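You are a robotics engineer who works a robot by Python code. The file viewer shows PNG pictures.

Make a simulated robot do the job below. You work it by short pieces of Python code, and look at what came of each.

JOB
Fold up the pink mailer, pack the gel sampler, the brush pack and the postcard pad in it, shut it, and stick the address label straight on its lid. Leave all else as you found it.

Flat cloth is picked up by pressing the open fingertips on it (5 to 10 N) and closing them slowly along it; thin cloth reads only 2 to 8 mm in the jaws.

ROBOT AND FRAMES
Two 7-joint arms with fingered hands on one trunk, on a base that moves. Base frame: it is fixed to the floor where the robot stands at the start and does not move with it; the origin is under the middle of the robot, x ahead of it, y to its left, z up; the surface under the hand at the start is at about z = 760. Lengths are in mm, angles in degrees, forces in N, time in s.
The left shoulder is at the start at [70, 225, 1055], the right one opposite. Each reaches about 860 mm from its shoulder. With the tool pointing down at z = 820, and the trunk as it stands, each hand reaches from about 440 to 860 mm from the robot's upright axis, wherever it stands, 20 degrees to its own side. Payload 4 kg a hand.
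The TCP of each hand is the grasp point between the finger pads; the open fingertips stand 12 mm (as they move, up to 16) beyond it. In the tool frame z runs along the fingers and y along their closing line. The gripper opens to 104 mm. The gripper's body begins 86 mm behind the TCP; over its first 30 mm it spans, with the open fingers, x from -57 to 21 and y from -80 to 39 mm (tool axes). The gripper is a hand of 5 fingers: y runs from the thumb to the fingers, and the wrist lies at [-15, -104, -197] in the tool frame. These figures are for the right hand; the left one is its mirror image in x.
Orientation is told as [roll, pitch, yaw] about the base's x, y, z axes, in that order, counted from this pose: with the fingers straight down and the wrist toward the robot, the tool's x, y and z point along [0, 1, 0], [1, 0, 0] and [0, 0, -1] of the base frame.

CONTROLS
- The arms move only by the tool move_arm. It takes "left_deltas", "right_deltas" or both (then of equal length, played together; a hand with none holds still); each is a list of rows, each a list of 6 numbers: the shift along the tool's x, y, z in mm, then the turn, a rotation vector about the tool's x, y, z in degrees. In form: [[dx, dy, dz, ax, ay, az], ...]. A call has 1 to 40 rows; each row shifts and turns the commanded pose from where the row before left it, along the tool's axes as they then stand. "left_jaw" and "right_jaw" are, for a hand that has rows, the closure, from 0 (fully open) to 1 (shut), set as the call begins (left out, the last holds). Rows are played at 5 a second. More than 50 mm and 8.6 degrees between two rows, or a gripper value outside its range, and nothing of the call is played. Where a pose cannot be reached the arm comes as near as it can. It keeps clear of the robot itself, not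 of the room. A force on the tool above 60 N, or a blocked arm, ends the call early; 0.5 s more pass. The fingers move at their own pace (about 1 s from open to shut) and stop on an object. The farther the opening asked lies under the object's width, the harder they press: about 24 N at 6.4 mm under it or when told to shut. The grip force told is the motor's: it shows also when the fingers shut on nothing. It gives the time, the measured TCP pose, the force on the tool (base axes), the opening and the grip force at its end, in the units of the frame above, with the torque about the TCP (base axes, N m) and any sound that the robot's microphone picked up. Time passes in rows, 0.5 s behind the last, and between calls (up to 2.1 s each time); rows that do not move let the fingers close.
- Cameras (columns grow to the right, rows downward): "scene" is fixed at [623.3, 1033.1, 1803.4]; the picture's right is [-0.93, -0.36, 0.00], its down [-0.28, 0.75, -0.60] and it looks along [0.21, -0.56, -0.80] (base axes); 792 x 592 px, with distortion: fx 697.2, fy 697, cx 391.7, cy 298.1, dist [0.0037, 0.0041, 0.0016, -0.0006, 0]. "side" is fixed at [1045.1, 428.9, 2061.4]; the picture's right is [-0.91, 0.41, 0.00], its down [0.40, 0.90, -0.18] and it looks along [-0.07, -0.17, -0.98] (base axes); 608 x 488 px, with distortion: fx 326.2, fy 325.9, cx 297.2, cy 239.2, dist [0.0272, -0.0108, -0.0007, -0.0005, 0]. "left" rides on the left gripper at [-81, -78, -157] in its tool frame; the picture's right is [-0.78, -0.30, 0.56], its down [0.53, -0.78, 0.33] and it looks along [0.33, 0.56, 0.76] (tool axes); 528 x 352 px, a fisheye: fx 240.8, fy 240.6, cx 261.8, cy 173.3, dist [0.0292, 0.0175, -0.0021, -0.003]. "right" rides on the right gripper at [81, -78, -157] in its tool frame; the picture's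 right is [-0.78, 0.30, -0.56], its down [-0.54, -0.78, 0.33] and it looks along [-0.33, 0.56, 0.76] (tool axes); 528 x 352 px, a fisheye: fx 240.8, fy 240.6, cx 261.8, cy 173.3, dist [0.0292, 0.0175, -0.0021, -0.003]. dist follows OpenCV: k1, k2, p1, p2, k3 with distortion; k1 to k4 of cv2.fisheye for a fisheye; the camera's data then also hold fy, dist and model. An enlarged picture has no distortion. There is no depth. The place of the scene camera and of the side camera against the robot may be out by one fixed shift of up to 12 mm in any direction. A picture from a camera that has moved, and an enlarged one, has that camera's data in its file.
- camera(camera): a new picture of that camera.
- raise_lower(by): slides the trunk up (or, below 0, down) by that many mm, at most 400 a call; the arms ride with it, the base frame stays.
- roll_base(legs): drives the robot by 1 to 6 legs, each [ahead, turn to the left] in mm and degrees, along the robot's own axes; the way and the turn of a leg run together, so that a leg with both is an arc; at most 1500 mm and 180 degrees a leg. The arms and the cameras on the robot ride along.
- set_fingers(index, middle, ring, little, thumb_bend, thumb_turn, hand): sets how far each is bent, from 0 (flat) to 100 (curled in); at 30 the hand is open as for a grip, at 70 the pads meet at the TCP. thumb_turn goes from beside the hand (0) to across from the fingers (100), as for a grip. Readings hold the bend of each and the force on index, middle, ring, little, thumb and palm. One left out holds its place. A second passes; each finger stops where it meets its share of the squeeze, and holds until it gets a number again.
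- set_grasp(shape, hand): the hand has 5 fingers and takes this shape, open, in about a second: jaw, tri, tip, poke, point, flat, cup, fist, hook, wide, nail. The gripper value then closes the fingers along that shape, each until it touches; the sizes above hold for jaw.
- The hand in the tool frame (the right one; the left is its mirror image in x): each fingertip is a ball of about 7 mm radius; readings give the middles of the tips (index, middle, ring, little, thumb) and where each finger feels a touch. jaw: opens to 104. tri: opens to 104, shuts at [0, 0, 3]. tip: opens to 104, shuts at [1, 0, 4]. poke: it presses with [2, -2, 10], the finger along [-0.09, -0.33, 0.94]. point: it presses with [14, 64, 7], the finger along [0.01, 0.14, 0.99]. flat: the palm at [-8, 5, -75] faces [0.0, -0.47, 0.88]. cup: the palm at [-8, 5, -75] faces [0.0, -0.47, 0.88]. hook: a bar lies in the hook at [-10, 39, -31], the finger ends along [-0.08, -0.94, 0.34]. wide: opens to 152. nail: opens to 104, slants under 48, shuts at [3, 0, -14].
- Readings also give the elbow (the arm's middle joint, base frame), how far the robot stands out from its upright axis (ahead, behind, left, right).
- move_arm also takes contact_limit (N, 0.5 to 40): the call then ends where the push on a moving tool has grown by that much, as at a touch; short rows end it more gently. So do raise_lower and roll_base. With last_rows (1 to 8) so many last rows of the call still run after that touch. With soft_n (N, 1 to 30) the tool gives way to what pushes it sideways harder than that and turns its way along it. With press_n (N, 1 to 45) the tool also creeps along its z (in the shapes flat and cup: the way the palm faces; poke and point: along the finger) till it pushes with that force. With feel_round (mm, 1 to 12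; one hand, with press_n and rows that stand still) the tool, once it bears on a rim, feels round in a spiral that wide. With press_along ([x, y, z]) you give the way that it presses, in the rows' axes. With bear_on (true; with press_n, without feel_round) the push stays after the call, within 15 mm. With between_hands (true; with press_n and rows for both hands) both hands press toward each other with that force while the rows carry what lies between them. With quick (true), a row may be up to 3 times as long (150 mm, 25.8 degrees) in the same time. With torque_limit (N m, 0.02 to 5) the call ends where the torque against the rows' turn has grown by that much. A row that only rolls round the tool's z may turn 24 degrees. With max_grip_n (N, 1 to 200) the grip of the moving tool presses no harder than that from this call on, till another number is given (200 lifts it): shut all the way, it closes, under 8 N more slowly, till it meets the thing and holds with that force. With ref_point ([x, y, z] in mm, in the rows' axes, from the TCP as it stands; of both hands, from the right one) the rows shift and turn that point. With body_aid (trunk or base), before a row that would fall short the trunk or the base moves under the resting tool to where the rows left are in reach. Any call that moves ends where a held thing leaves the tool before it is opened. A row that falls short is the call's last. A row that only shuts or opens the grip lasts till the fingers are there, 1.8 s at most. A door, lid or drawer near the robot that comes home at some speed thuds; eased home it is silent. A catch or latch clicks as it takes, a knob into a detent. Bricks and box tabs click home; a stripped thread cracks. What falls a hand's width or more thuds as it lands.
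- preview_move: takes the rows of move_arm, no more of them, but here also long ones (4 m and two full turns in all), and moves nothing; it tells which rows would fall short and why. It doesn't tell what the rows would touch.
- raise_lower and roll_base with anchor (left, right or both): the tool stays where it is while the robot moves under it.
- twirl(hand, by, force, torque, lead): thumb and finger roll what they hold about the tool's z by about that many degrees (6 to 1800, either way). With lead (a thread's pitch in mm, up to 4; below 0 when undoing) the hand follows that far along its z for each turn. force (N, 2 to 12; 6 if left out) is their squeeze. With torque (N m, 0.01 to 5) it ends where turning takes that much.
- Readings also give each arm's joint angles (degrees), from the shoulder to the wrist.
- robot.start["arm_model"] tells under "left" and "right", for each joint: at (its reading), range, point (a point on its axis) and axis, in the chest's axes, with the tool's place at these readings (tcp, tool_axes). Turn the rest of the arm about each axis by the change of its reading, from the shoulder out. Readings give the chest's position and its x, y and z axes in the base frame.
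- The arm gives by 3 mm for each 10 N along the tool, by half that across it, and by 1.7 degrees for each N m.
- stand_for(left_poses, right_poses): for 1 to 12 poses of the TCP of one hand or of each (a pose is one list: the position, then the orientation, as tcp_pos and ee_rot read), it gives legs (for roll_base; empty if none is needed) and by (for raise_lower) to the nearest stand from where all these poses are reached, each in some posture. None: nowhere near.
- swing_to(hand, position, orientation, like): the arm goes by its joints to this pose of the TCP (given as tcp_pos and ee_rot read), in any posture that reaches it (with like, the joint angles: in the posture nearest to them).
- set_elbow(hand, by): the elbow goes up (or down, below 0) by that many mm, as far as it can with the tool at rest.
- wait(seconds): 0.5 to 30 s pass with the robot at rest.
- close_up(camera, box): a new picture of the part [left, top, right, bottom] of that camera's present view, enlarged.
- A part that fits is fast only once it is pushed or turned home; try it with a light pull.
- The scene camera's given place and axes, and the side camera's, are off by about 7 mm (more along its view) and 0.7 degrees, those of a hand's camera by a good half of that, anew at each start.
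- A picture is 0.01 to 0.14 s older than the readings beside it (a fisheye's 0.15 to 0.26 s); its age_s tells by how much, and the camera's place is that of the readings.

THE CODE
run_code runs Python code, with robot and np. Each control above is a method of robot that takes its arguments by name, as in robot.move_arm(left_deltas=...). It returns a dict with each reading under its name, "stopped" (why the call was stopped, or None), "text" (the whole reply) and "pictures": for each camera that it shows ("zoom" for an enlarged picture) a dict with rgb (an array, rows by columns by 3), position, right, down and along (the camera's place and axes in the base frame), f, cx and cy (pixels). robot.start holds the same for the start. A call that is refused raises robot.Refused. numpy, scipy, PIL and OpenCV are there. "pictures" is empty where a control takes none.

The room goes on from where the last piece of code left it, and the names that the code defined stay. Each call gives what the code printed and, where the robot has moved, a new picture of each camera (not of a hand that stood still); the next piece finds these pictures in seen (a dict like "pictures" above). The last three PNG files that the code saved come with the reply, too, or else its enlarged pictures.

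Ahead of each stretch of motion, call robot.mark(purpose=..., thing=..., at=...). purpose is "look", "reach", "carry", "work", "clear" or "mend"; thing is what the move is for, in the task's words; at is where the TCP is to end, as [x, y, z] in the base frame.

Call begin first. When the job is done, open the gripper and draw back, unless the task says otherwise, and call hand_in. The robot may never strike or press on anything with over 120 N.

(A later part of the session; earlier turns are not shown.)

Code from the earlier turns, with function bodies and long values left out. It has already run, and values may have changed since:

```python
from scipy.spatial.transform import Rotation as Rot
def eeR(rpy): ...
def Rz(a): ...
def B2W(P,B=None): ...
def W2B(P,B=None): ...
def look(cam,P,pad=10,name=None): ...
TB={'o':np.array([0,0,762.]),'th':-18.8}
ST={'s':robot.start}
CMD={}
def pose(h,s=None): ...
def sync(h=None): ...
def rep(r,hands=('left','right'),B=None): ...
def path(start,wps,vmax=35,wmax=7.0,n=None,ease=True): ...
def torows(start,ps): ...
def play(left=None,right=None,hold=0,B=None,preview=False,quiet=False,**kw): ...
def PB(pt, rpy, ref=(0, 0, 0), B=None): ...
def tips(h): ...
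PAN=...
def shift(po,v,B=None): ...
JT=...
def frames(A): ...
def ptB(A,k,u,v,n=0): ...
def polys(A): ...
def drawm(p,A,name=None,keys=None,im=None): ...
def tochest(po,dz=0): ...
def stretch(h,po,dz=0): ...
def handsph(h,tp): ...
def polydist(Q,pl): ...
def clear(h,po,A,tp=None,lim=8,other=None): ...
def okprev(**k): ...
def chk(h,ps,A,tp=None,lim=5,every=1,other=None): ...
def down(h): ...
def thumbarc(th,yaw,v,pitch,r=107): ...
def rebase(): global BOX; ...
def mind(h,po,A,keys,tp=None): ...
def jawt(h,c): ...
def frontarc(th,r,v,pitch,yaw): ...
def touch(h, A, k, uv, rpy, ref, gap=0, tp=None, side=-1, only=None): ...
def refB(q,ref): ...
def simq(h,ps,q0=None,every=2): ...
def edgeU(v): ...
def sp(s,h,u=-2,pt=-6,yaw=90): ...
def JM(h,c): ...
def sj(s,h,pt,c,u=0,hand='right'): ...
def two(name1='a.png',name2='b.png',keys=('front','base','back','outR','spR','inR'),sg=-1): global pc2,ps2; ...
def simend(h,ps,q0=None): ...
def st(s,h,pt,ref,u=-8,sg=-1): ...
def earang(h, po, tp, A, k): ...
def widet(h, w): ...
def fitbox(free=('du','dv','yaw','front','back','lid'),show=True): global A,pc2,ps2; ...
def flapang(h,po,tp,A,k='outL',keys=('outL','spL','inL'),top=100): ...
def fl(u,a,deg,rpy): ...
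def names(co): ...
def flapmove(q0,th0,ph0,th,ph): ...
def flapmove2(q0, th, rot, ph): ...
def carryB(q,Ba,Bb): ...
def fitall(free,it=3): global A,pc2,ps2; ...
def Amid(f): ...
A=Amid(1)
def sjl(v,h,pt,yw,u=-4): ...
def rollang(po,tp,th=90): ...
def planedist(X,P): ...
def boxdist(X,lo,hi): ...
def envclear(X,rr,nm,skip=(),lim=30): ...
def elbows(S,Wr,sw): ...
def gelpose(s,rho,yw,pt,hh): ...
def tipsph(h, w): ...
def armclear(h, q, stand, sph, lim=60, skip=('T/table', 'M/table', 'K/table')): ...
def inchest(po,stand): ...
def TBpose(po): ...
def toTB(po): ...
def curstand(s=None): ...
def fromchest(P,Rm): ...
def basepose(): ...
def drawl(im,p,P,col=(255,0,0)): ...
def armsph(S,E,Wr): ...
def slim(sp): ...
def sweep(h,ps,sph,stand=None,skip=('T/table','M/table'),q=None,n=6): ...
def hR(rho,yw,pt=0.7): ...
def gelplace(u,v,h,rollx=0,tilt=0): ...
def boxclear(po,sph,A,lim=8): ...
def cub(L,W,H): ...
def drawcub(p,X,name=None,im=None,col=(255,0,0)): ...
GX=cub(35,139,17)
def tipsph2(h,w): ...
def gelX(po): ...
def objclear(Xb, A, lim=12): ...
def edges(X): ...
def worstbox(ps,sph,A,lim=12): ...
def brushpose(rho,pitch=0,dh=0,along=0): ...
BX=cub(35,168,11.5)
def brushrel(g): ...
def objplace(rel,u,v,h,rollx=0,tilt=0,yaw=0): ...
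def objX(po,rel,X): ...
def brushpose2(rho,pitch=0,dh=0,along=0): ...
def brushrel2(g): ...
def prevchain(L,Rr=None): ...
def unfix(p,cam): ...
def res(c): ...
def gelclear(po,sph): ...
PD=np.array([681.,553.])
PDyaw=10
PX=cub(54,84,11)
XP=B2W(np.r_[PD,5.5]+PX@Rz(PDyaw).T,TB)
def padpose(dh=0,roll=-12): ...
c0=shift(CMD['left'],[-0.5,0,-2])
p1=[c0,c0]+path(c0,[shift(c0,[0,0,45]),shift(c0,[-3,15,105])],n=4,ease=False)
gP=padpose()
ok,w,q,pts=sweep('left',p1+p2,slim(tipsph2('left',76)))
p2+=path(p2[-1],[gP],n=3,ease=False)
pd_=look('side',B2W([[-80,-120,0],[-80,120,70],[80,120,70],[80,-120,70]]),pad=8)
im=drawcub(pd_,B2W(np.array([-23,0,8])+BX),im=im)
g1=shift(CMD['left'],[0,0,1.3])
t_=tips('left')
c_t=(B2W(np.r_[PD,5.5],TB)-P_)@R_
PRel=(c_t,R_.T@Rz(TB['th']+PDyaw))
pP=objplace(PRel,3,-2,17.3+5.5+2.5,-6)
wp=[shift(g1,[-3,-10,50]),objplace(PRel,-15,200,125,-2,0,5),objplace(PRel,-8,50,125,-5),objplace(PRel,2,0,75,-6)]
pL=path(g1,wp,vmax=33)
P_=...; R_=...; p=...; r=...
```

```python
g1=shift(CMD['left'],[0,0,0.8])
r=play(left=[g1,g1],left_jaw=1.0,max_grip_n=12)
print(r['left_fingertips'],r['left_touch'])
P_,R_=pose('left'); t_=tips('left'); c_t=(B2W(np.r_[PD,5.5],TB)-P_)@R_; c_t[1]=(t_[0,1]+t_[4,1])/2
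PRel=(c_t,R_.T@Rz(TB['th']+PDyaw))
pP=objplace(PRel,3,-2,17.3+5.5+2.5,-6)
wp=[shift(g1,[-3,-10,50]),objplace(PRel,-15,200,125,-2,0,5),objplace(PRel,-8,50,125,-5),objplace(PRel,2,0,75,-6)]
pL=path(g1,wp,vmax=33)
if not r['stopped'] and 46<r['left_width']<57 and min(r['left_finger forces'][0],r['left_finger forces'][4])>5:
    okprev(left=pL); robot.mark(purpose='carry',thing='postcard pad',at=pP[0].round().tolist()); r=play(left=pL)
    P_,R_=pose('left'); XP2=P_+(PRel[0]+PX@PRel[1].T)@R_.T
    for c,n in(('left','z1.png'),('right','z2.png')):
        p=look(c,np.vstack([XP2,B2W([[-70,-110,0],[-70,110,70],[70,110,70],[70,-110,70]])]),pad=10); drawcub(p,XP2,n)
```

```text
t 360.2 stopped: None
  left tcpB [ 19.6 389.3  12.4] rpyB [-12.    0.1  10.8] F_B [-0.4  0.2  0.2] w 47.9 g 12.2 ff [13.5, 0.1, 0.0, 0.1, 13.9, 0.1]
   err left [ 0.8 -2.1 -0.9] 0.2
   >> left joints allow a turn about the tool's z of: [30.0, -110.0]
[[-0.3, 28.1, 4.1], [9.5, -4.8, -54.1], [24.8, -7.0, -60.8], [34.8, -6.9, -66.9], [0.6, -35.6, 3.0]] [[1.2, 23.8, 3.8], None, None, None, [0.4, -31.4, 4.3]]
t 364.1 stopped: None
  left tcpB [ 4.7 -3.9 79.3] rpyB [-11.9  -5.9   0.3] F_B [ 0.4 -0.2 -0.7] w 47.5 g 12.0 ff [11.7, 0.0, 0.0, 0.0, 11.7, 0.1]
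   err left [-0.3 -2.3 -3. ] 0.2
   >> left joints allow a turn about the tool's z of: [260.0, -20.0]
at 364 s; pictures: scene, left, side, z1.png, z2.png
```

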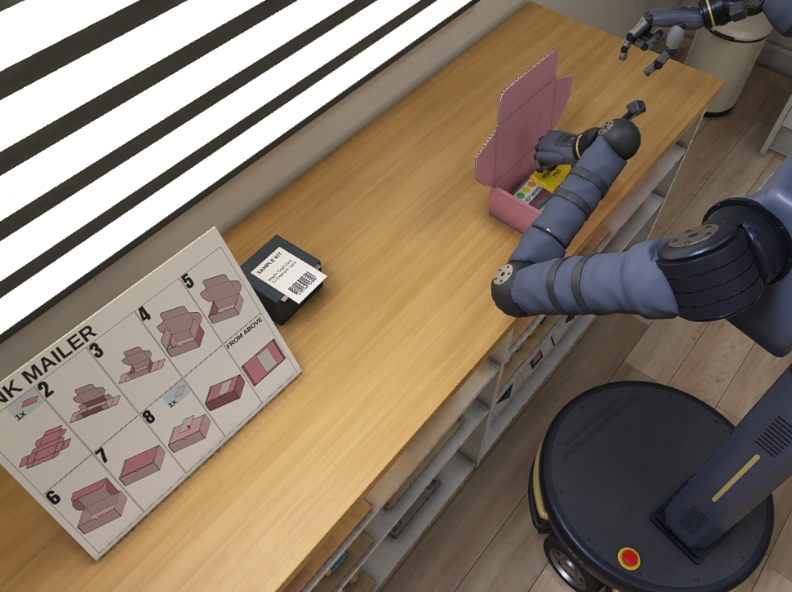

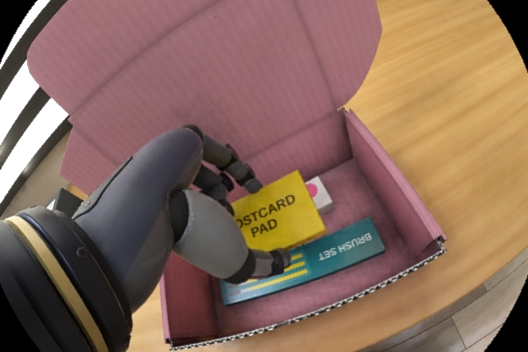

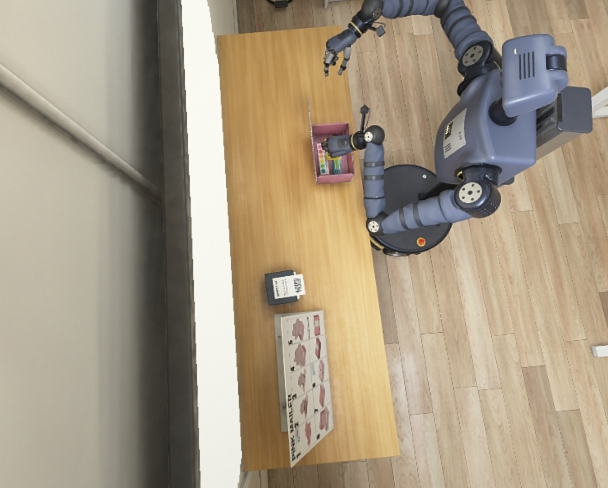

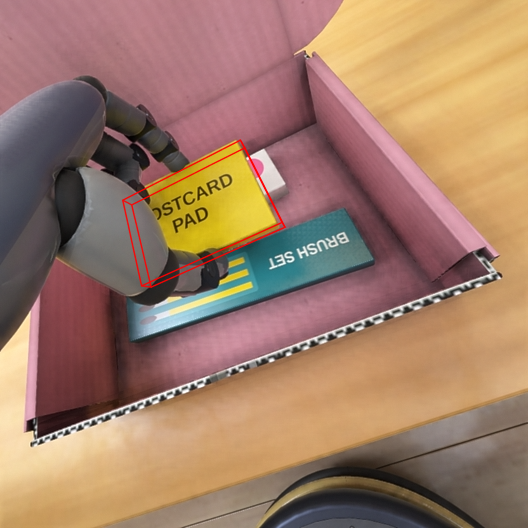

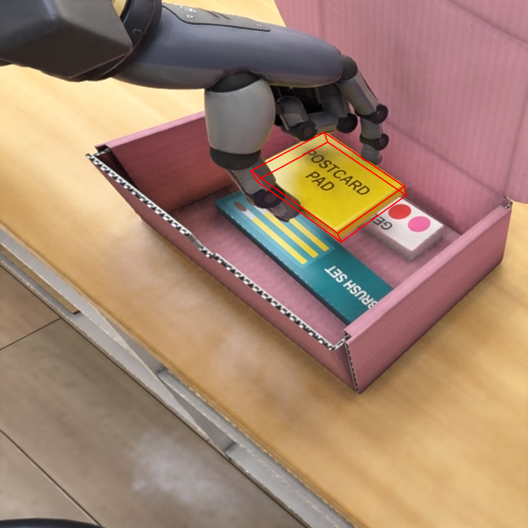

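```python
pP=objplace(PRel,4,0,17.3+5.5+3,-6)
r=play(left=path(CMD['left'],[pP],n=5))
for c,n in(('left','z1.png'),('right','z2.png')):
    p=look(c,B2W([[-70,-110,0],[-70,110,70],[70,110,70],[70,-110,70]]),pad=10,name=n)
```

```text
t 365.6 stopped: None
  left tcpB [ 8.8 -2.3 33.1] rpyB [-11.9  -5.9   0.3] F_B [-0.2 -0.2 -0.4] w 47.5 g 12.1 ff [11.8, 0.0, 0.1, 0.1, 11.7, 0.1]
   err left [ 1.8 -0.7  0. ] 0.2
   >> left joints allow a turn about the tool's z of: [250.0, -40.0]
at 366 s; pictures: scene, left, side, z1.png, z2.png
```

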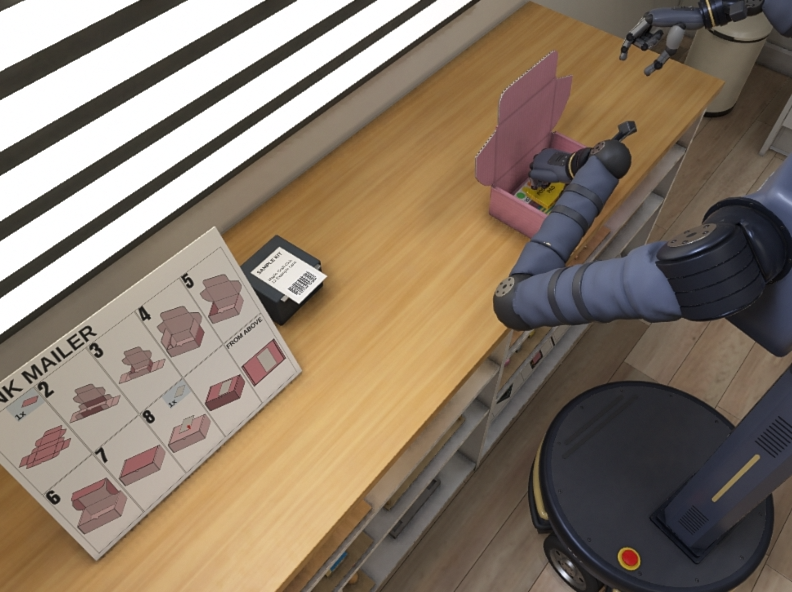

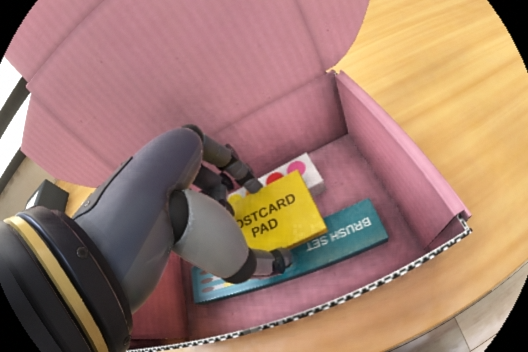

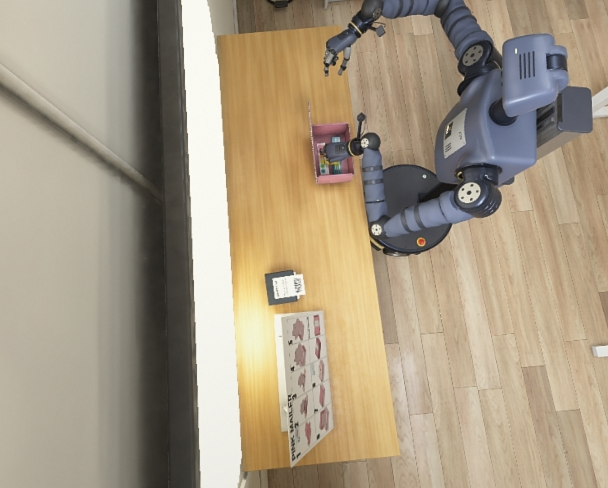

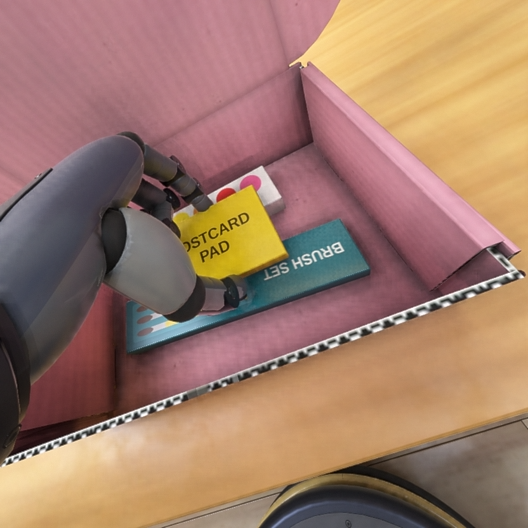

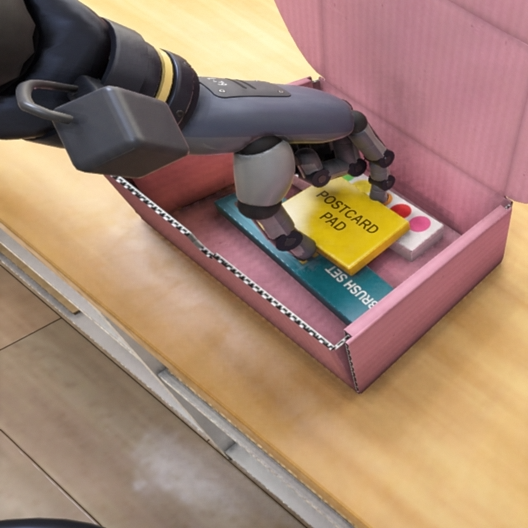

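```python
print(JT)
def handori(sg,psi,p):
    a=np.radians(psi);b=np.radians(p); er=np.array([-np.sin(a),sg*np.cos(a),0]); y=np.array([np.cos(a),sg*np.sin(a),0]); z=-(er*np.cos(b)+np.array([0,0,1.])*np.sin(b))
    return np.c_[np.cross(y,z),y,z]
def stateA(th,phi,back=None,tuck=56):
    B=dict(A); back=(82.5+7.5*min(1,max(0,(phi+5)/15))) if back is None else back
    B.update(back=back,lid=90+phi-back,duL=th,duR=th,tuck=tuck); return B
PINCH=(234,153)
def flappose(sg,B,psi,p,pin=PINCH,off=(0,0,0)):
    c=ptB(B,'duL' if sg>0 else 'duR',pin[0],sg*pin[1]); return PB(c,handori(sg,psi,p),np.array([0,0,3.5])+off)
def hclear(po,sph,B,skip=('indexT/du','thumbT/du'),lim=10):
    C,rr,nm=sph; X=W2B(po[0]+C@po[1].T); out={}
    for k,(R,t) in frames(B).items():
        if k[:2] in('fe','be'): continue
        d=polydist((X-t)@R,PAN[k])-rr-1
        for i in np.nonzero(d<lim)[0]:
            key=nm[i]+'/'+k
            if not any(s in key for s in skip): out[key]=min(out.get(key,99),round(float(d[i])))
    return dict(sorted(out.items(),key=lambda kv:kv[1])[:5])
def mutual(pl,pr,sl,sr):
    X=pl[0]+sl[0]@pl[1].T; Y=pr[0]+sr[0]@pr[1].T; d=np.linalg.norm(X[:,None]-Y[None],axis=2)-sl[1][:,None]-sr[1][None]; i,j=np.unravel_index(d.argmin(),d.shape); return round(d.min()),sl[2][i],sr[2][j]
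sL=tipsph2('left',3); sR=tipsph2('right',3)
for th,phi,psi,p in((0,-5,20,20),(30,-4,45,20),(60,-3,60,20),(95,-2,66,20),(95,20,66,15),(95,35,66,10),(95,45,66,0),(95,45,66,10),(95,45,66,20),(95,45,55,10),(95,45,55,20),(95,50,55,20),(95,45,55,30)):
    B=stateA(th,phi); l=flappose(1,B,psi,p); rr_=flappose(-1,B,psi,p)
    print((th,phi,psi,p),W2B(l[0]).round(),'wrist',refB(l,np.array([15,-104,-197.])).round(),hclear(l,sL,B),mutual(l,rr_,sL,sR))
```

```text
{'front': ('base', (-69, 0), (0, 1, 0)), 'back': ('base', (69.5, 0), (0, -1, 0)), 'lid': ('back', (141.5, 0), (0, -1, 0)), 'tuck': ('lid', (275, 0), (0, -1, 0)), 'feL': ('front', (0, 109.5), (1, 0, 0)), 'beL': ('back', (0, 109.5), (1, 0, 0)), 'outL': ('base', (0, 112), (1, 0, 0)), 'spL': ('outL', (0, 185.5), (1, 0, 0)), 'inL': ('spL', (0, 192), (1, 0, 0)), 'duL': ('lid', (0, 101), (1, 0, 0)), 'feR': ('front', (0, -109.5), (-1, 0, 0)), 'beR': ('back', (0, -109.5), (-1, 0, 0)), 'outR': ('base', (0, -112), (-1, 0, 0)), 'spR': ('outR', (0, -185.5), (-1, 0, 0)), 'inR': ('spR', (0, -192), (-1, 0, 0)), 'duR': ('lid', (0, -101), (-1, 0, 0))}
(0, -5, 20, 20) [ 86. 156. 166.] wrist [-77. 299. 219.] {'indexD/duL': 5, 'middleK/duL': 8, 'thumbD/duL': 9} (285, 'thumbT', 'thumbT')
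(30, -4, 45, 20) [ 56. 148. 168.] wrist [-152.  209.  221.] {'indexD/duL': 6, 'middleK/duL': 7, 'thumbD/duL': 8} (264, 'thumbT', 'thumbT')
(60, -3, 60, 20) [ 35. 129. 168.] wrist [-182.  134.  222.] {'middleK/duL': 7, 'thumbD/duL': 7, 'indexD/duL': 8} (179, 'wrist', 'wrist')
(95, -2, 66, 20) [ 25.  98. 168.] wrist [-191.   80.  221.] {'thumbD/duL': 1, 'thumbM/duL': 6, 'indexD/duL': 8, 'middleK/duL': 9} (72, 'wrist', 'wrist')
(95, 20, 66, 15) [-14.  98. 143.] wrist [-234.   82.  180.] {'thumbD/duL': 0, 'thumbM/duL': 4, 'middleK/duL': 8, 'indexD/duL': 8} (76, 'wrist', 'wrist')
(95, 35, 66, 10) [-29.  98. 120.] wrist [-251.   83.  139.] {'thumbD/duL': 0, 'thumbM/duL': 4, 'littleK/outL': 7, 'littleK/spL': 7, 'middleK/duL': 7} (78, 'wrist', 'wrist')
(95, 45, 66, 0) [-36.  98. 102.] wrist [-258.   83.   87.] {'littleK/outL': -8, 'ringK/spL': -8, 'littleK/front': -7, 'ringK/outL': -7, 'ringK/inL': -6} (78, 'wrist', 'wrist')
(95, 45, 66, 10) [-36.  98. 102.] wrist [-258.   83.  122.] {'littleK/front': -4, 'littleK/outL': -3, 'ringK/outL': -2, 'ringK/spL': -2, 'ringK/inL': 0} (78, 'wrist', 'wrist')
(95, 45, 66, 20) [-36.  98. 103.] wrist [-252.   80.  156.] {'thumbD/duL': 1, 'littleK/front': 4, 'littleK/outL': 4, 'ringK/outL': 5, 'ringK/spL': 5} (72, 'wrist', 'wrist')
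(95, 45, 55, 10) [-35.  98. 102.] wrist [-256.  126.  122.] {'thumbD/duL': -2, 'ringK/outL': -1, 'ringK/spL': -1, 'littleK/outL': 1, 'littleK/spL': 2} (162, 'thumbT', 'thumbT')
(95, 45, 55, 20) [-35.  98. 103.] wrist [-251.  122.  156.] {'thumbD/duL': -2, 'thumbM/duL': 3, 'ringK/outL': 6, 'ringK/spL': 6, 'littleK/outL': 7} (157, 'wrist', 'wrist')
(95, 50, 55, 20) [-37.  98.  94.] wrist [-253.  122.  147.] {'ringK/outL': -2, 'ringK/spL': -2, 'thumbD/duL': -2, 'ringK/front': 4, 'ringK/inL': 4} (157, 'wrist', 'wrist')
(95, 45, 55, 30) [-35.  98. 104.] wrist [-241.  115.  189.] {'thumbD/duL': -1, 'thumbM/duL': 4, 'thenar/tuck': 6, 'indexD/duL': 7, 'middleK/duL': 9} (127, 'cam', 'cam')
at 366 s; pictures: none, as the robot has not moved
```

```python
def Achain(n1=8,n2=5,p=24):
    out=[]
    for t in np.linspace(0,1,n1+1):
        th=95*t; psi=np.interp(th,[0,30,60,95],[22,46,58,63]); out.append((th,np.interp(th,[0,95],[-5,-1]),psi,p))
    for t in np.linspace(0,1,n2+1)[1:]: out.append((95,-1+46*t,63,p))
    return out
CH=Achain()
LA=[flappose(1,stateA(a,b),c,d) for a,b,c,d in CH]; RA=[flappose(-1,stateA(a,b),c,d) for a,b,c,d in CH]
def tuckori(psi,tau):
    Rb=Rot.from_euler('y',-psi,degrees=True).as_matrix()@Rot.from_euler('x',tau,degrees=True).as_matrix()@eeR([0,0,0]); return Rb
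def tuckpose(B,psi,tau,v=-20,r=55,off=(0,0,0)):
    return PB(ptB(B,'tuck',275+r,v),tuckori(psi,tau),np.array([0,0,3.5])+off)
def stateT(tt,phi,back=86):
    B=dict(A);B.update(back=back,lid=90+phi-back,tuck=tt); return B
TCH=[(0,-5,15),(10,0,35),(30,0,52),(60,0,70),(90,0,82),(112,0,86)]
for tau in (0,25):
    RT=[tuckpose(stateT(a,b),c,tau) for a,b,c in TCH]
    for (a,b,c),po in zip(TCH,RT): print(a,W2B(po[0]).round(),refB(po,np.array([-15,-104,-197.])).round(),hclear(po,sR,stateT(a,b),skip=('indexT/tuck','thumbT/tuck')))
Lpre=shift(LA[0],[-15,70,25]); Rpre=shift(RA[0],[-15,-70,25])
Lch=path(CMD['left'],[shift(CMD['left'],[-10,10,100]),shift(Lpre,[-80,0,0]),Lpre],n=6,ease=False); Lch+=[Lpre]*(9)
Rch=path(CMD['right'],[shift(RT[0],[0,-20,50])],n=3,ease=False)+RT+path(RT[-1],[shift(RT[-1],[-60,-60,20]),shift(Rpre,[-60,0,0]),Rpre],n=6,ease=False)
print(prevchain(Lch+LA,Rch+RA))
```

```text
0 [ 90. -20. 264.] [-61. -35. 427.] {'indexD/tuck': 5, 'middleK/tuck': 6, 'thumbD/tuck': 9, 'ringK/tuck': 10}
10 [ 63. -20. 263.] [-135.  -35.  365.] {'indexD/tuck': 5, 'middleK/tuck': 7, 'thumbD/tuck': 9}
30 [ 44. -20. 256.] [-175.  -35.  295.] {'indexD/tuck': 5, 'middleK/tuck': 7, 'thumbD/tuck': 9}
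60 [ 24. -20. 235.] [-197.  -35.  205.] {'middleK/tuck': 6, 'indexD/tuck': 7, 'thumbD/tuck': 8, 'ringK/tuck': 10}
90 [ 16. -20. 207.] [-194.  -35.  131.] {'thumbD/tuck': 5, 'middleK/tuck': 6, 'indexD/tuck': 9, 'ringK/tuck': 10}
112 [ 20. -20. 186.] [-184.  -35.   96.] {'thumbD/tuck': 1, 'thumbM/tuck': 7, 'middleK/tuck': 8, 'indexD/tuck': 9}
0 [ 90. -21. 264.] [ -55. -118.  403.] {'ringK/tuck': -3, 'middleK/tuck': 1, 'littleK/tuck': 1, 'indexD/tuck': 6, 'thumbD/tuck': 9}
10 [ 63. -21. 263.] [-121. -118.  344.] {'ringK/tuck': -3, 'middleK/tuck': 1, 'littleK/tuck': 1, 'indexD/tuck': 5, 'thumbD/tuck': 9}
30 [ 45. -21. 256.] [-155. -118.  280.] {'ringK/tuck': -3, 'middleK/tuck': 1, 'littleK/tuck': 1, 'indexD/tuck': 5, 'thumbD/tuck': 9}
60 [ 24. -21. 235.] [-173. -118.  196.] {'ringK/tuck': -3, 'middleK/tuck': 0, 'littleK/tuck': 1, 'indexD/tuck': 7, 'thumbD/tuck': 8}
90 [ 16. -21. 207.] [-169. -118.  128.] {'ringK/tuck': -4, 'middleK/tuck': 0, 'littleK/tuck': 1, 'thumbD/tuck': 5, 'indexD/tuck': 9}
112 [ 20. -21. 186.] [-159. -118.   94.] {'ringK/tuck': -1, 'thumbD/tuck': 1, 'middleK/tuck': 2, 'littleK/tuck': 3, 'thumbM/tuck': 7}
left hand would fall short: row 4, 5, 6 (row 4: joint 4 at its end (1 is at the shoulder); short by 69.0 mm and 14.0 degrees; another posture of the arm reaches the last pose; with body_aid the robot looks for a place from which the rows are in reach)
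left fingertips at the last pose, as now bent (base frame): [[697.0, 61.0, 860.0], [633.0, 83.0, 877.0], [623.0, 92.0, 866.0], [615.0, 97.0, 858.0], [651.0, 17.0, 862.0]]
right fingertips at the last pose, as now bent (base frame): [[618.0, -166.0, 861.0], [564.0, -142.0, 874.0], [549.0, -140.0, 862.0], [538.0, -141.0, 854.0], [609.0, -110.0, 861.0]]
at 366 s; pictures: scene, side
```

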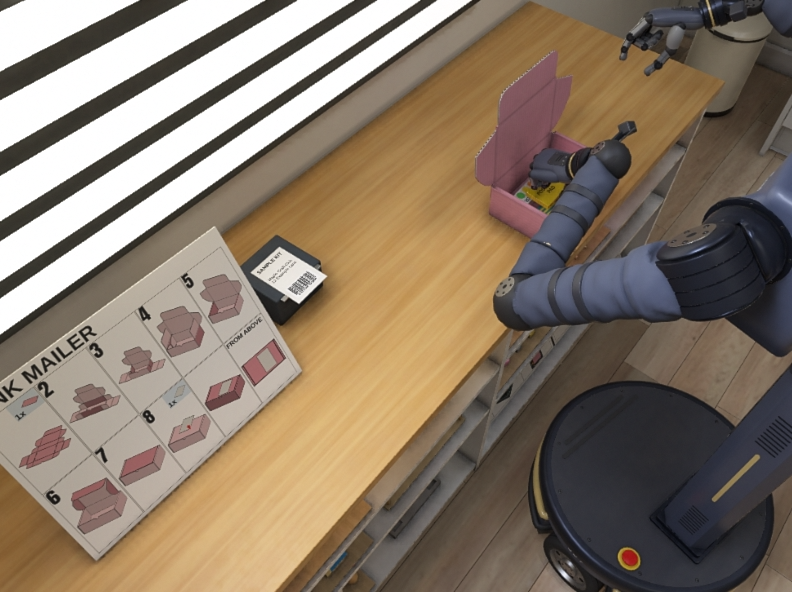

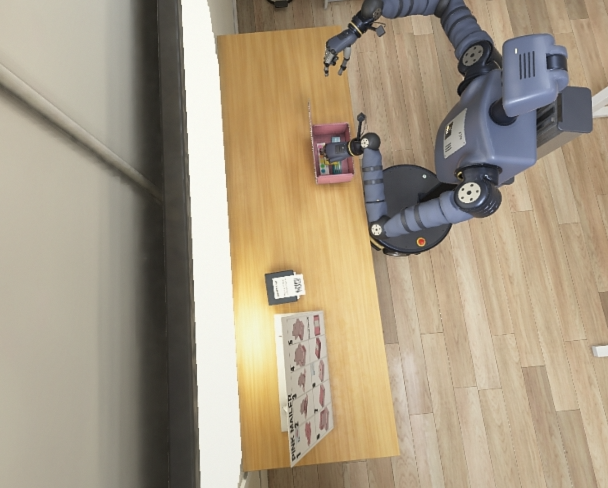

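```python
hd=np.radians(ST['s']['robot x, y, heading'][2]); fwd=np.array([np.cos(hd),np.sin(hd),0])
def vs(ps,d,dz=0): return [(p[0]+fwd*d-np.array([0,0,dz]),p[1]) for p in ps]
for d,dz in((100,0),(150,0),(150,60),(200,0)):
    Lc=Lch[:1]+vs(Lch[1:]+LA,d,dz); Rc=vs(Rch+RA,d,dz)
    print(d,dz,'str L',round(min(stretch('left',p) for p in Lc[1:])),round(max(stretch('left',p) for p in Lc)),'R',round(min(stretch('right',p) for p in Rc)),round(max(stretch('right',p) for p in Rc)))
    print('  ',prevchain(Lc,Rc).split('\n')[0][:300])
    print('  ',simend('left',Lc[:15]),simend('left',Lc),simend('right',Rc[:4]),simend('right',Rc[:9]),simend('right',Rc[:15]),simend('right',Rc))
```

```text
100 0 str L 299 411 R 360 542
   every row is in reach
   (True, 9, [21, 43, -17, 113, 33, -46, 93]) (True, 9, [8, -1, -41, 112, -57, -81, 130]) (True, 47, [70, 24, -51, 84, 54, -61, 42]) (True, 29, [14, 6, -16, 90, -26, 27, 45]) (True, 16, [101, 47, -131, 72, 37, 23, 138]) (True, 16, [34, 42, -63, 118, -18, -69, 152])
150 0 str L 347 459 R 403 589
   every row is in reach
   (True, 9, [29, 38, -20, 102, 35, -45, 86]) (True, 9, [13, -4, -36, 104, -55, -75, 129]) (True, 42, [74, 19, -51, 68, 58, -57, 33]) (True, 31, [24, 8, -21, 78, -13, 30, 37]) (True, 12, [98, 37, -135, 54, 38, 31, 145]) (True, 12, [39, 39, -62, 109, -15, -63, 150])
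150 60 str L 365 480 R 432 603
   every row is in reach
   (True, 9, [27, 41, -29, 98, 31, -33, 94]) (True, 9, [7, -8, -31, 97, -62, -64, 135]) (True, 42, [68, 19, -52, 69, 56, -51, 32]) (True, 30, [23, 7, -21, 67, -10, 40, 31]) (True, 27, [85, 37, -120, 47, 27, 31, 145]) (True, 27, [25, 31, -49, 101, -24, -53, 145])
200 0 str L 396 507 R 448 636
   every row is in reach
   (True, 9, [37, 33, -22, 90, 38, -42, 80]) (True, 9, [19, -8, -31, 95, -54, -70, 129]) (True, 34, [79, 11, -51, 48, 64, -52, 20]) (True, 33, [35, 10, -29, 64, 2, 35, 28]) (True, 9, [88, 23, -138, 22, 37, 45, 158]) (True, 9, [45, 35, -63, 98, -12, -58, 150])
at 366 s; pictures: scene, side
```

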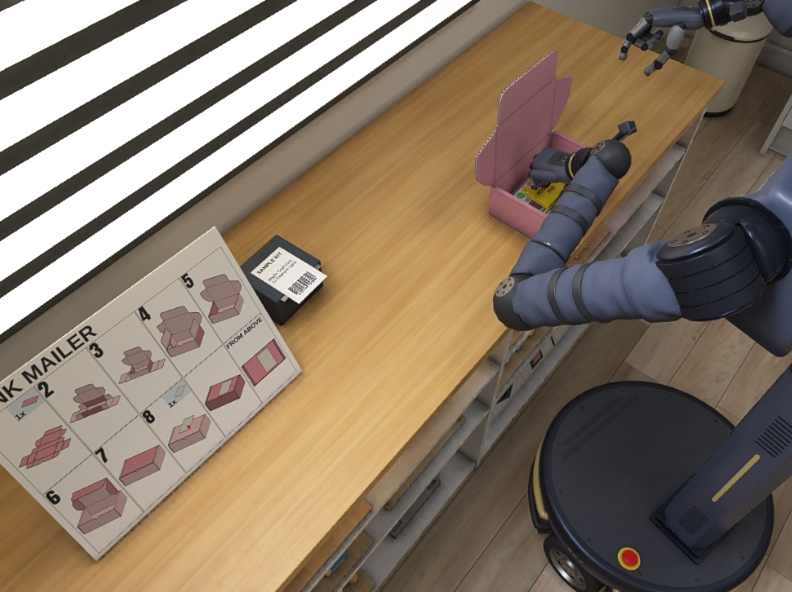

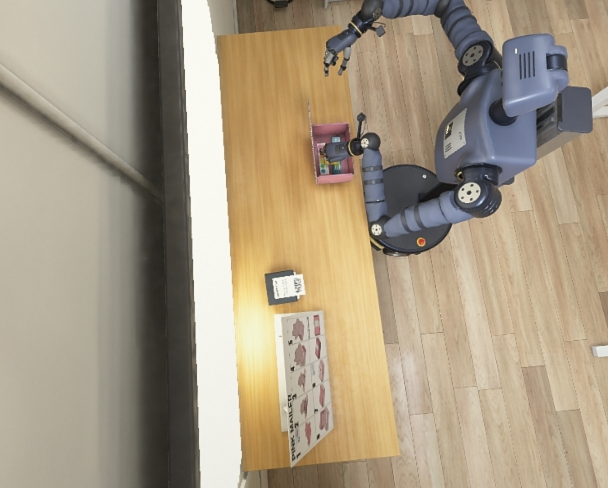

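```python
c0=shift(CMD['left'],[-0.5,0,-1.5])
upL=PB((-5,10,185),(-8,-12,0))
p1=[c0,c0]+path(c0,[shift(c0,[-1,0,50]),upL],n=6,ease=False)
print(worstbox(p1,tipsph2('left',62),A,lim=20)); okprev(left=p1)
robot.mark(purpose='clear',thing='postcard pad',at=upL[0].round().tolist())
r=play(left=p1,left_jaw=0.42)
if not r['stopped']:
    robot.mark(purpose='reach',thing="mailer's tuck flap",at=(upL[0]-fwd*120).round().tolist())
    r=rep(robot.roll_base(legs=[[-120,0]])); sync(); print(curstand())
```

```text
[('thumbT/base', 16), ('thenar/front', 18), ('indexD/back', 18), ('indexM/back', 18), ('thumbM/front', 19)]
t 367.7 stopped: None
  left tcpB [ -3.3   7.9 183.1] rpyB [ -7.8 -12.2  -0. ] F_B [ 0.  -0.4  0.2] w 62.0 g 0.0 ff [0.1, 0.0, 0.1, 0.0, 0.0, 0.0]
   err left [ 1.7 -2.1 -1.9] 0.3
   >> left joints allow a turn about the tool's z of: [260.0, 0.0]
t 369.3 stopped: None
  left tcpB [-122.9   30.4  184.7] rpyB [ -7.8 -12.3  -0.1] F_B [0.5 0.9 0.1] w 62.0 g 0.1 ff [0.0, 0.0, 0.1, 0.1, 0.0, 0.0]
  right tcpB [-131.4 -212.5  216.5] rpyB [ 22.1 -18.   13.9] F_B [-0.4 -0.4 -0.1] w 41.8 g 0.0 ff [0.0, 0.0, 0.0, 0.0, 0.0, 0.0]
(np.float64(58.27876593854727), np.float64(313.19017455961165), np.float64(-12.122488485643704), np.float64(363.2))
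at 369 s; pictures: scene, right, left, side
```

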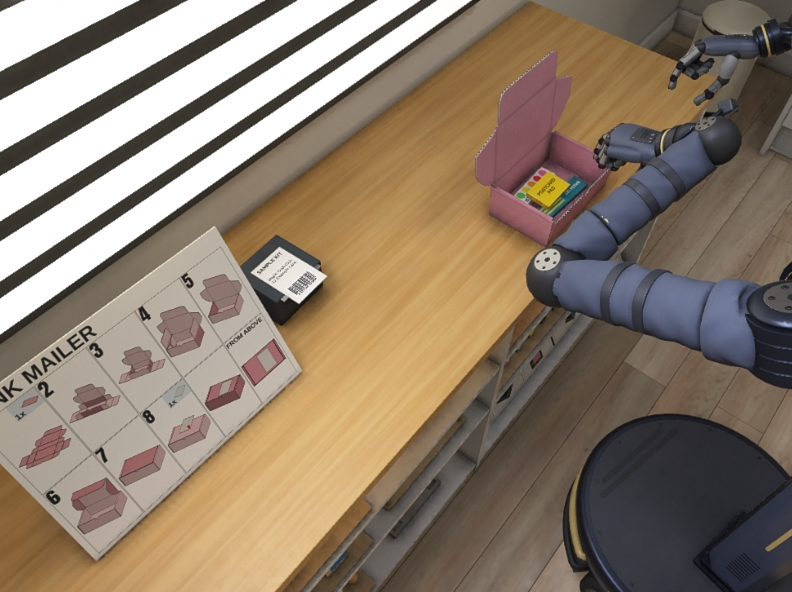

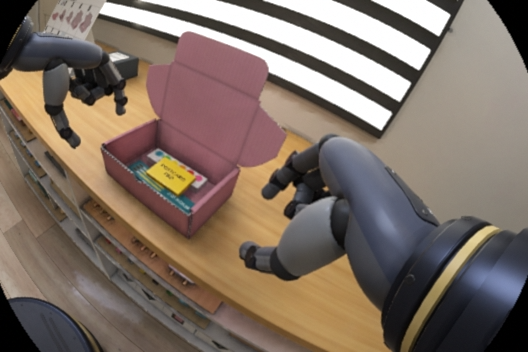

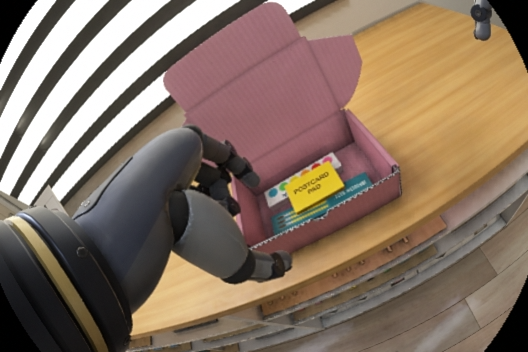

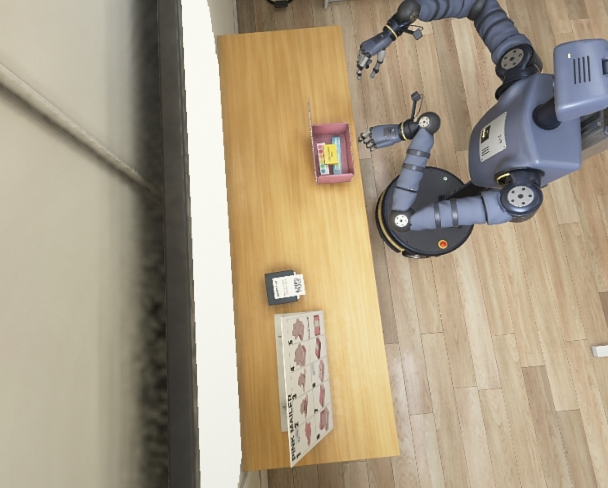

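```python
def allpts(A): return B2W(np.vstack(list(polys(A).values())))
KEYS=('front','back','spL','spR','lid','tuck','duL','duR')
def show(A,cams=('left','right','scene'),pad=8):
    out={}
    for c,n in zip(cams,('z1.png','z2.png','z3.png')):
        p=look(c,allpts(A),pad=pad); drawm(p,A,n,keys=KEYS); out[c]=p
    return out
pv=show(A)
```

```text
at 369 s; pictures: z1.png, z2.png, z3.png
```

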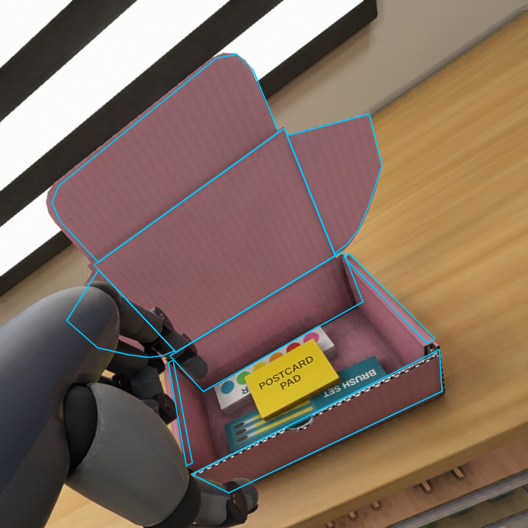

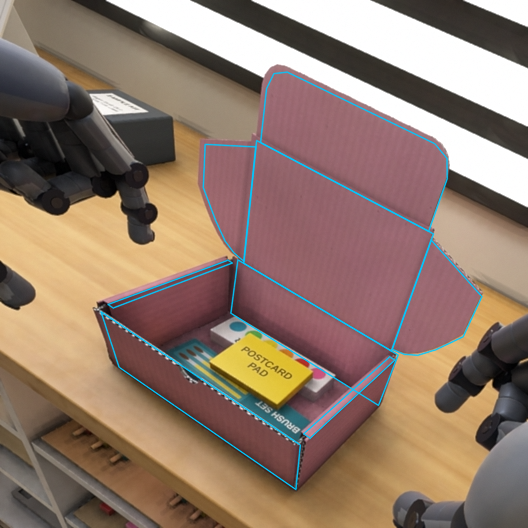

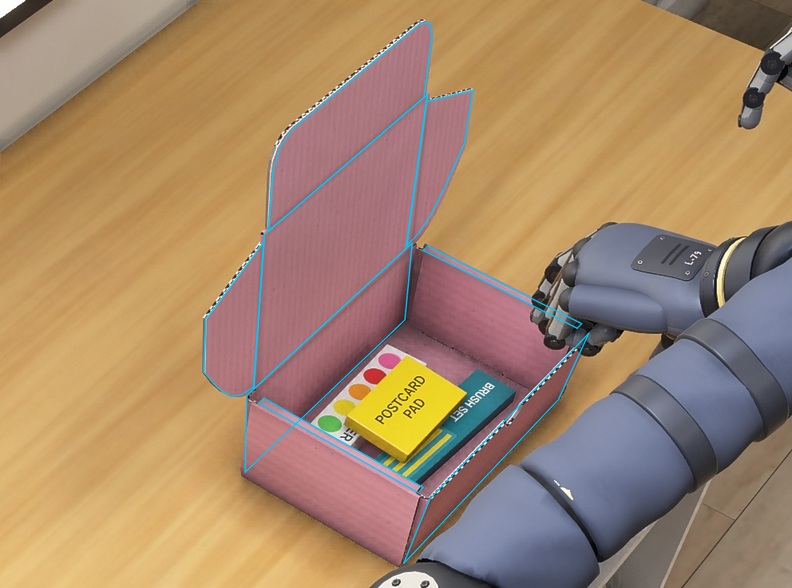

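```python
def backoff(po,d): return (po[0]-po[1][:,2]*d,po[1])
T0=tuckpose(A,14,0,v=0,r=55)
pL=path(CMD['left'],[PB((-30,15,290),(-3,-14,0)),backoff(T0,42)],vmax=33); pL+=path(pL[-1],[T0],n=4,ease=False)
w={}
for po in pL:
    for k,v in hclear(po,tipsph2('left',50),A,skip=(),lim=20).items(): w[k]=min(w.get(k,99),v)
print(len(pL),w)
Rwait=backoff(flappose(-1,A,22,24),85)
pR=path(CMD['right'],[Rwait],n=len(pL)); print(W2B(Rwait[0]),worstbox(pR,tipsph2('right',50),A,lim=40))
TCH=[(0,-5,14),(8,-1,33),(25,0,48),(55,0,66),(85,0,78),(112,0,84)]
LT=[tuckpose(stateT(a,b),c,0,v=0) for a,b,c in TCH]
pT=path(T0,LT[1:],vmax=14,wmax=6)
print(len(pT)); q=simq('left',pL+pT,every=4); print(); q=simq('right',pR+RA,every=4)
print(prevchain(pL+pT,pR).split('\n')[0])
```

```text
14 {'middleK/tuck': 6, 'indexT/tuck': 20, 'ringK/tuck': 10}
[  54.1 -227.9  200.8] []
15
0 True [65, 12, -67, 119, 19, -115, 86]
4 True [79, 9, -62, 101, 28, -111, 76]
8 True [86, 4, -63, 72, 28, -95, 63]
12 True [84, 3, -64, 69, 26, -90, 63]
16 True [80, 7, -70, 81, 15, -90, 72]
20 True [76, 10, -83, 94, -10, -94, 85]
24 True [71, 9, -99, 92, -37, -101, 98]
28 True [66, 5, -107, 79, -50, -103, 108]

0 True [39, 69, -30, 109, 98, -48, 4]
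4 True [43, 60, -32, 97, 97, -48, 12]
8 True [46, 51, -34, 84, 97, -46, 20]
12 True [50, 43, -35, 71, 98, -43, 28]
16 True [41, 37, -39, 91, 34, -35, 94]
20 True [30, 24, -31, 107, -3, -59, 114]
24 True [23, 22, -33, 114, -13, -64, 119]
27 True [15, 24, -33, 114, -19, -58, 123]
every row is in reach
at 369 s; pictures: scene, side
```

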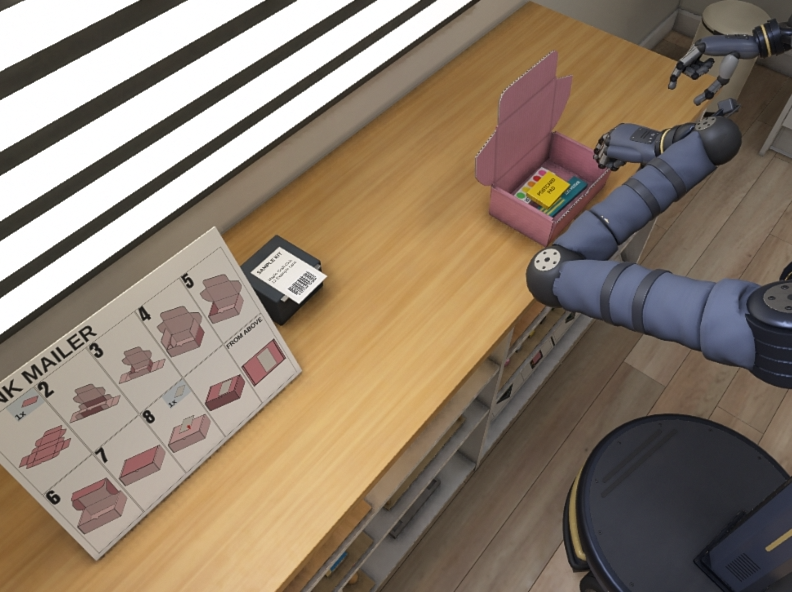

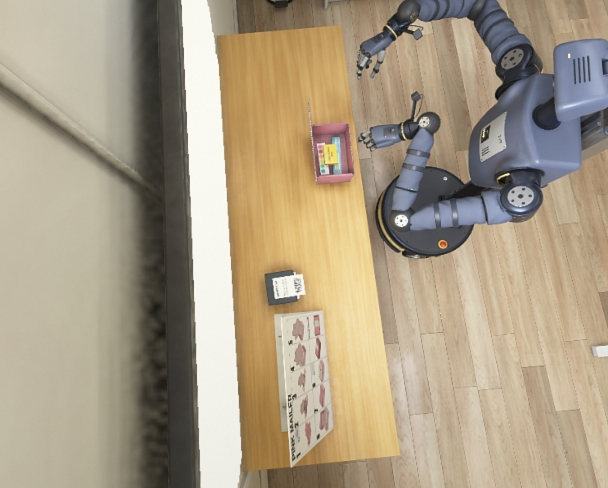

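```python
robot.mark(purpose='reach',thing="mailer's tuck flap",at=T0[0].round().tolist())
r=play(left=pL,right=pR,left_jaw=0.52,right_jaw=0.5)
print(r['left_joint angles'],r['right_joint angles'])
pv=show(A,('left','right','side'))
```

```text
t 373.1 stopped: None
  left tcpB [ 99.   -0.2 260.9] rpyB [ -0.1 -13.9   0.2] F_B [ 0.6  0.5 -0.6] w 49.8 g 0.0 ff [0.0, 0.0, 0.0, 0.0, 0.1, 0.0]
  right tcpB [  53.7 -228.   199.7] rpyB [ 65.7   0.  -22.3] F_B [-0.4  0.6  0.5] w 50.2 g 0.0 ff [0.0, 0.0, 0.0, 0.0, 0.0, 0.0]
   err left [ 4.5 -0.2 -2.7] 0.2
   err right [-0.4 -0.1 -1.1] 0.4
   >> left joints allow a turn about the tool's z of: [100.0, -50.0]
   >> right joints allow a turn about the tool's z of: [90.0, -60.0]
[90.8, 6.1, -79.0, 67.9, 38.3, -83.9, 71.3] [49.8, 41.7, -34.1, 70.3, 96.9, -42.8, 29.2]
at 373 s; pictures: scene, right, left, side, z1.png, z2.png, z3.png
```

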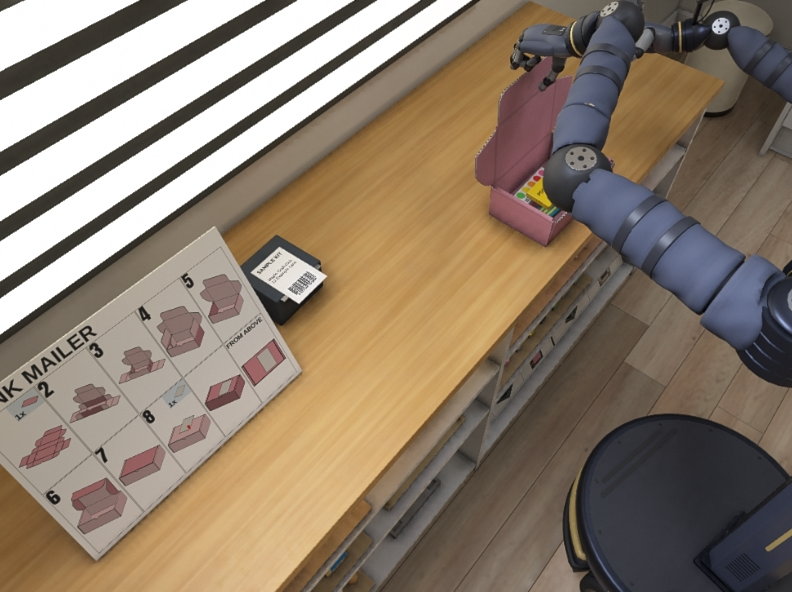

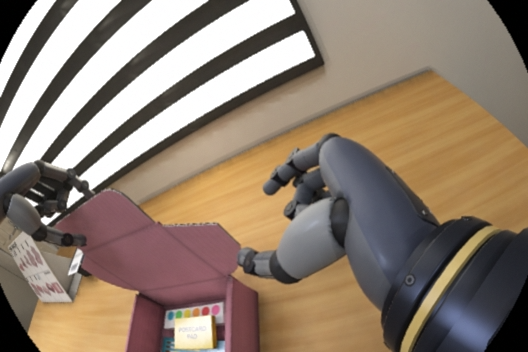

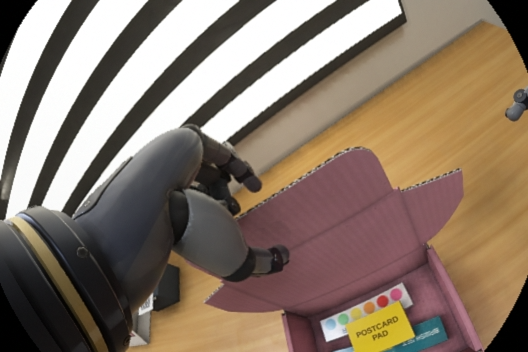

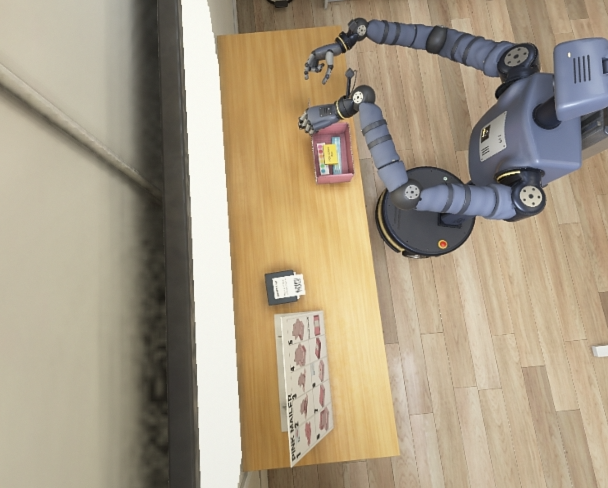

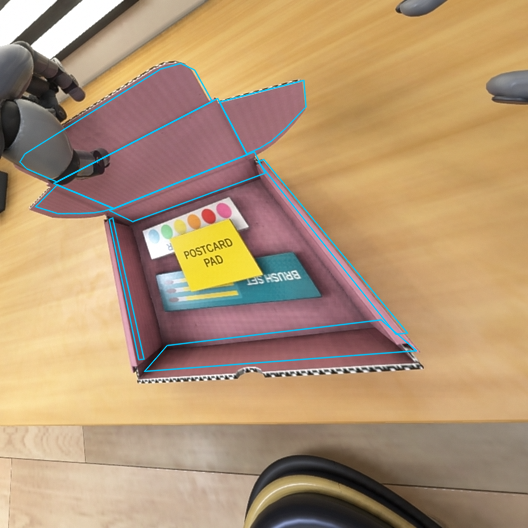

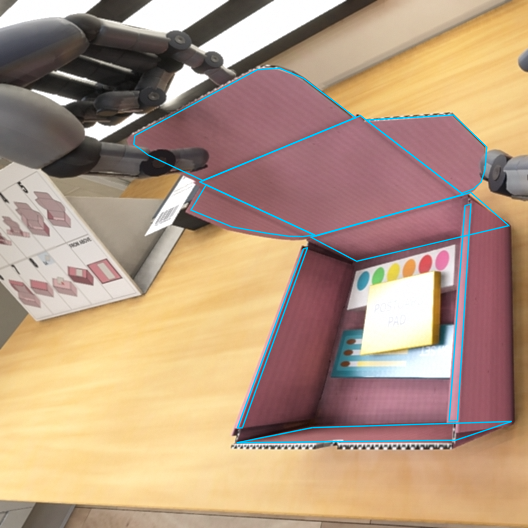

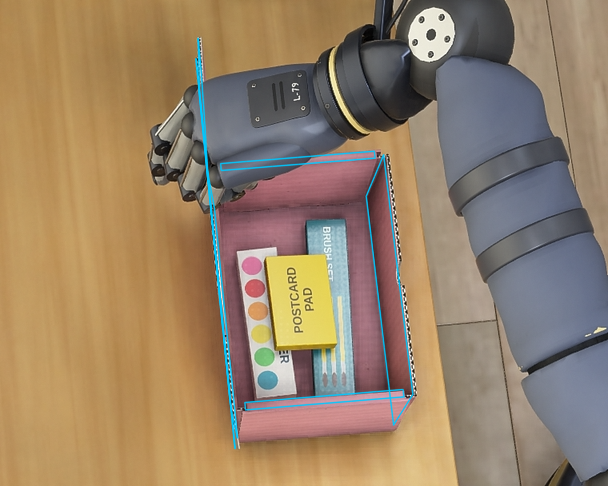

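```python
robot.mark(purpose='work',thing="mailer's tuck flap",at=LT[3][0].round().tolist())
c0=shift(T0,[-3,0,1.5])
r=play(left=[c0]*4,left_jaw=1.0,max_grip_n=24)
print(r['left_fingertips'],r['left_touch'])
if not r['stopped'] and r['left_width']<8:
    pT1=path(c0,[shift(p,[-2,0,1]) for p in LT[1:4]],vmax=12,wmax=6); print(len(pT1))
    r=play(left=pT1); print(r['left_fingertips'],r['left_touch'],r['left_wrist_torque'])
    pv=show(stateT(55,0),('scene','right','side'))
```

```text
t 374.4 stopped: None
  left tcpB [ 94.3  -0.1 263.4] rpyB [ -0.1 -13.9   0.2] F_B [-0.2 -0.5  0.1] w 18.5 g 0.1 ff [0.0, 0.0, 0.0, 0.0, 0.0, 0.0]
   left_mean force [-0.07, -0.06, 0.0]
   right_mean force [0.11, -0.04, -0.01]
   err left [ 2.8 -0.1 -1.7] 0.2
   >> left joints allow a turn about the tool's z of: [100.0, -50.0]
Traceback (most recent call last):
  File "code209", line 4, in <module>
    print(r['left_fingertips'],r['left_touch'])
                               ~^^^^^^^^^^^^^^
KeyError: 'left_touch'
at 374 s; pictures: scene, left, side
```

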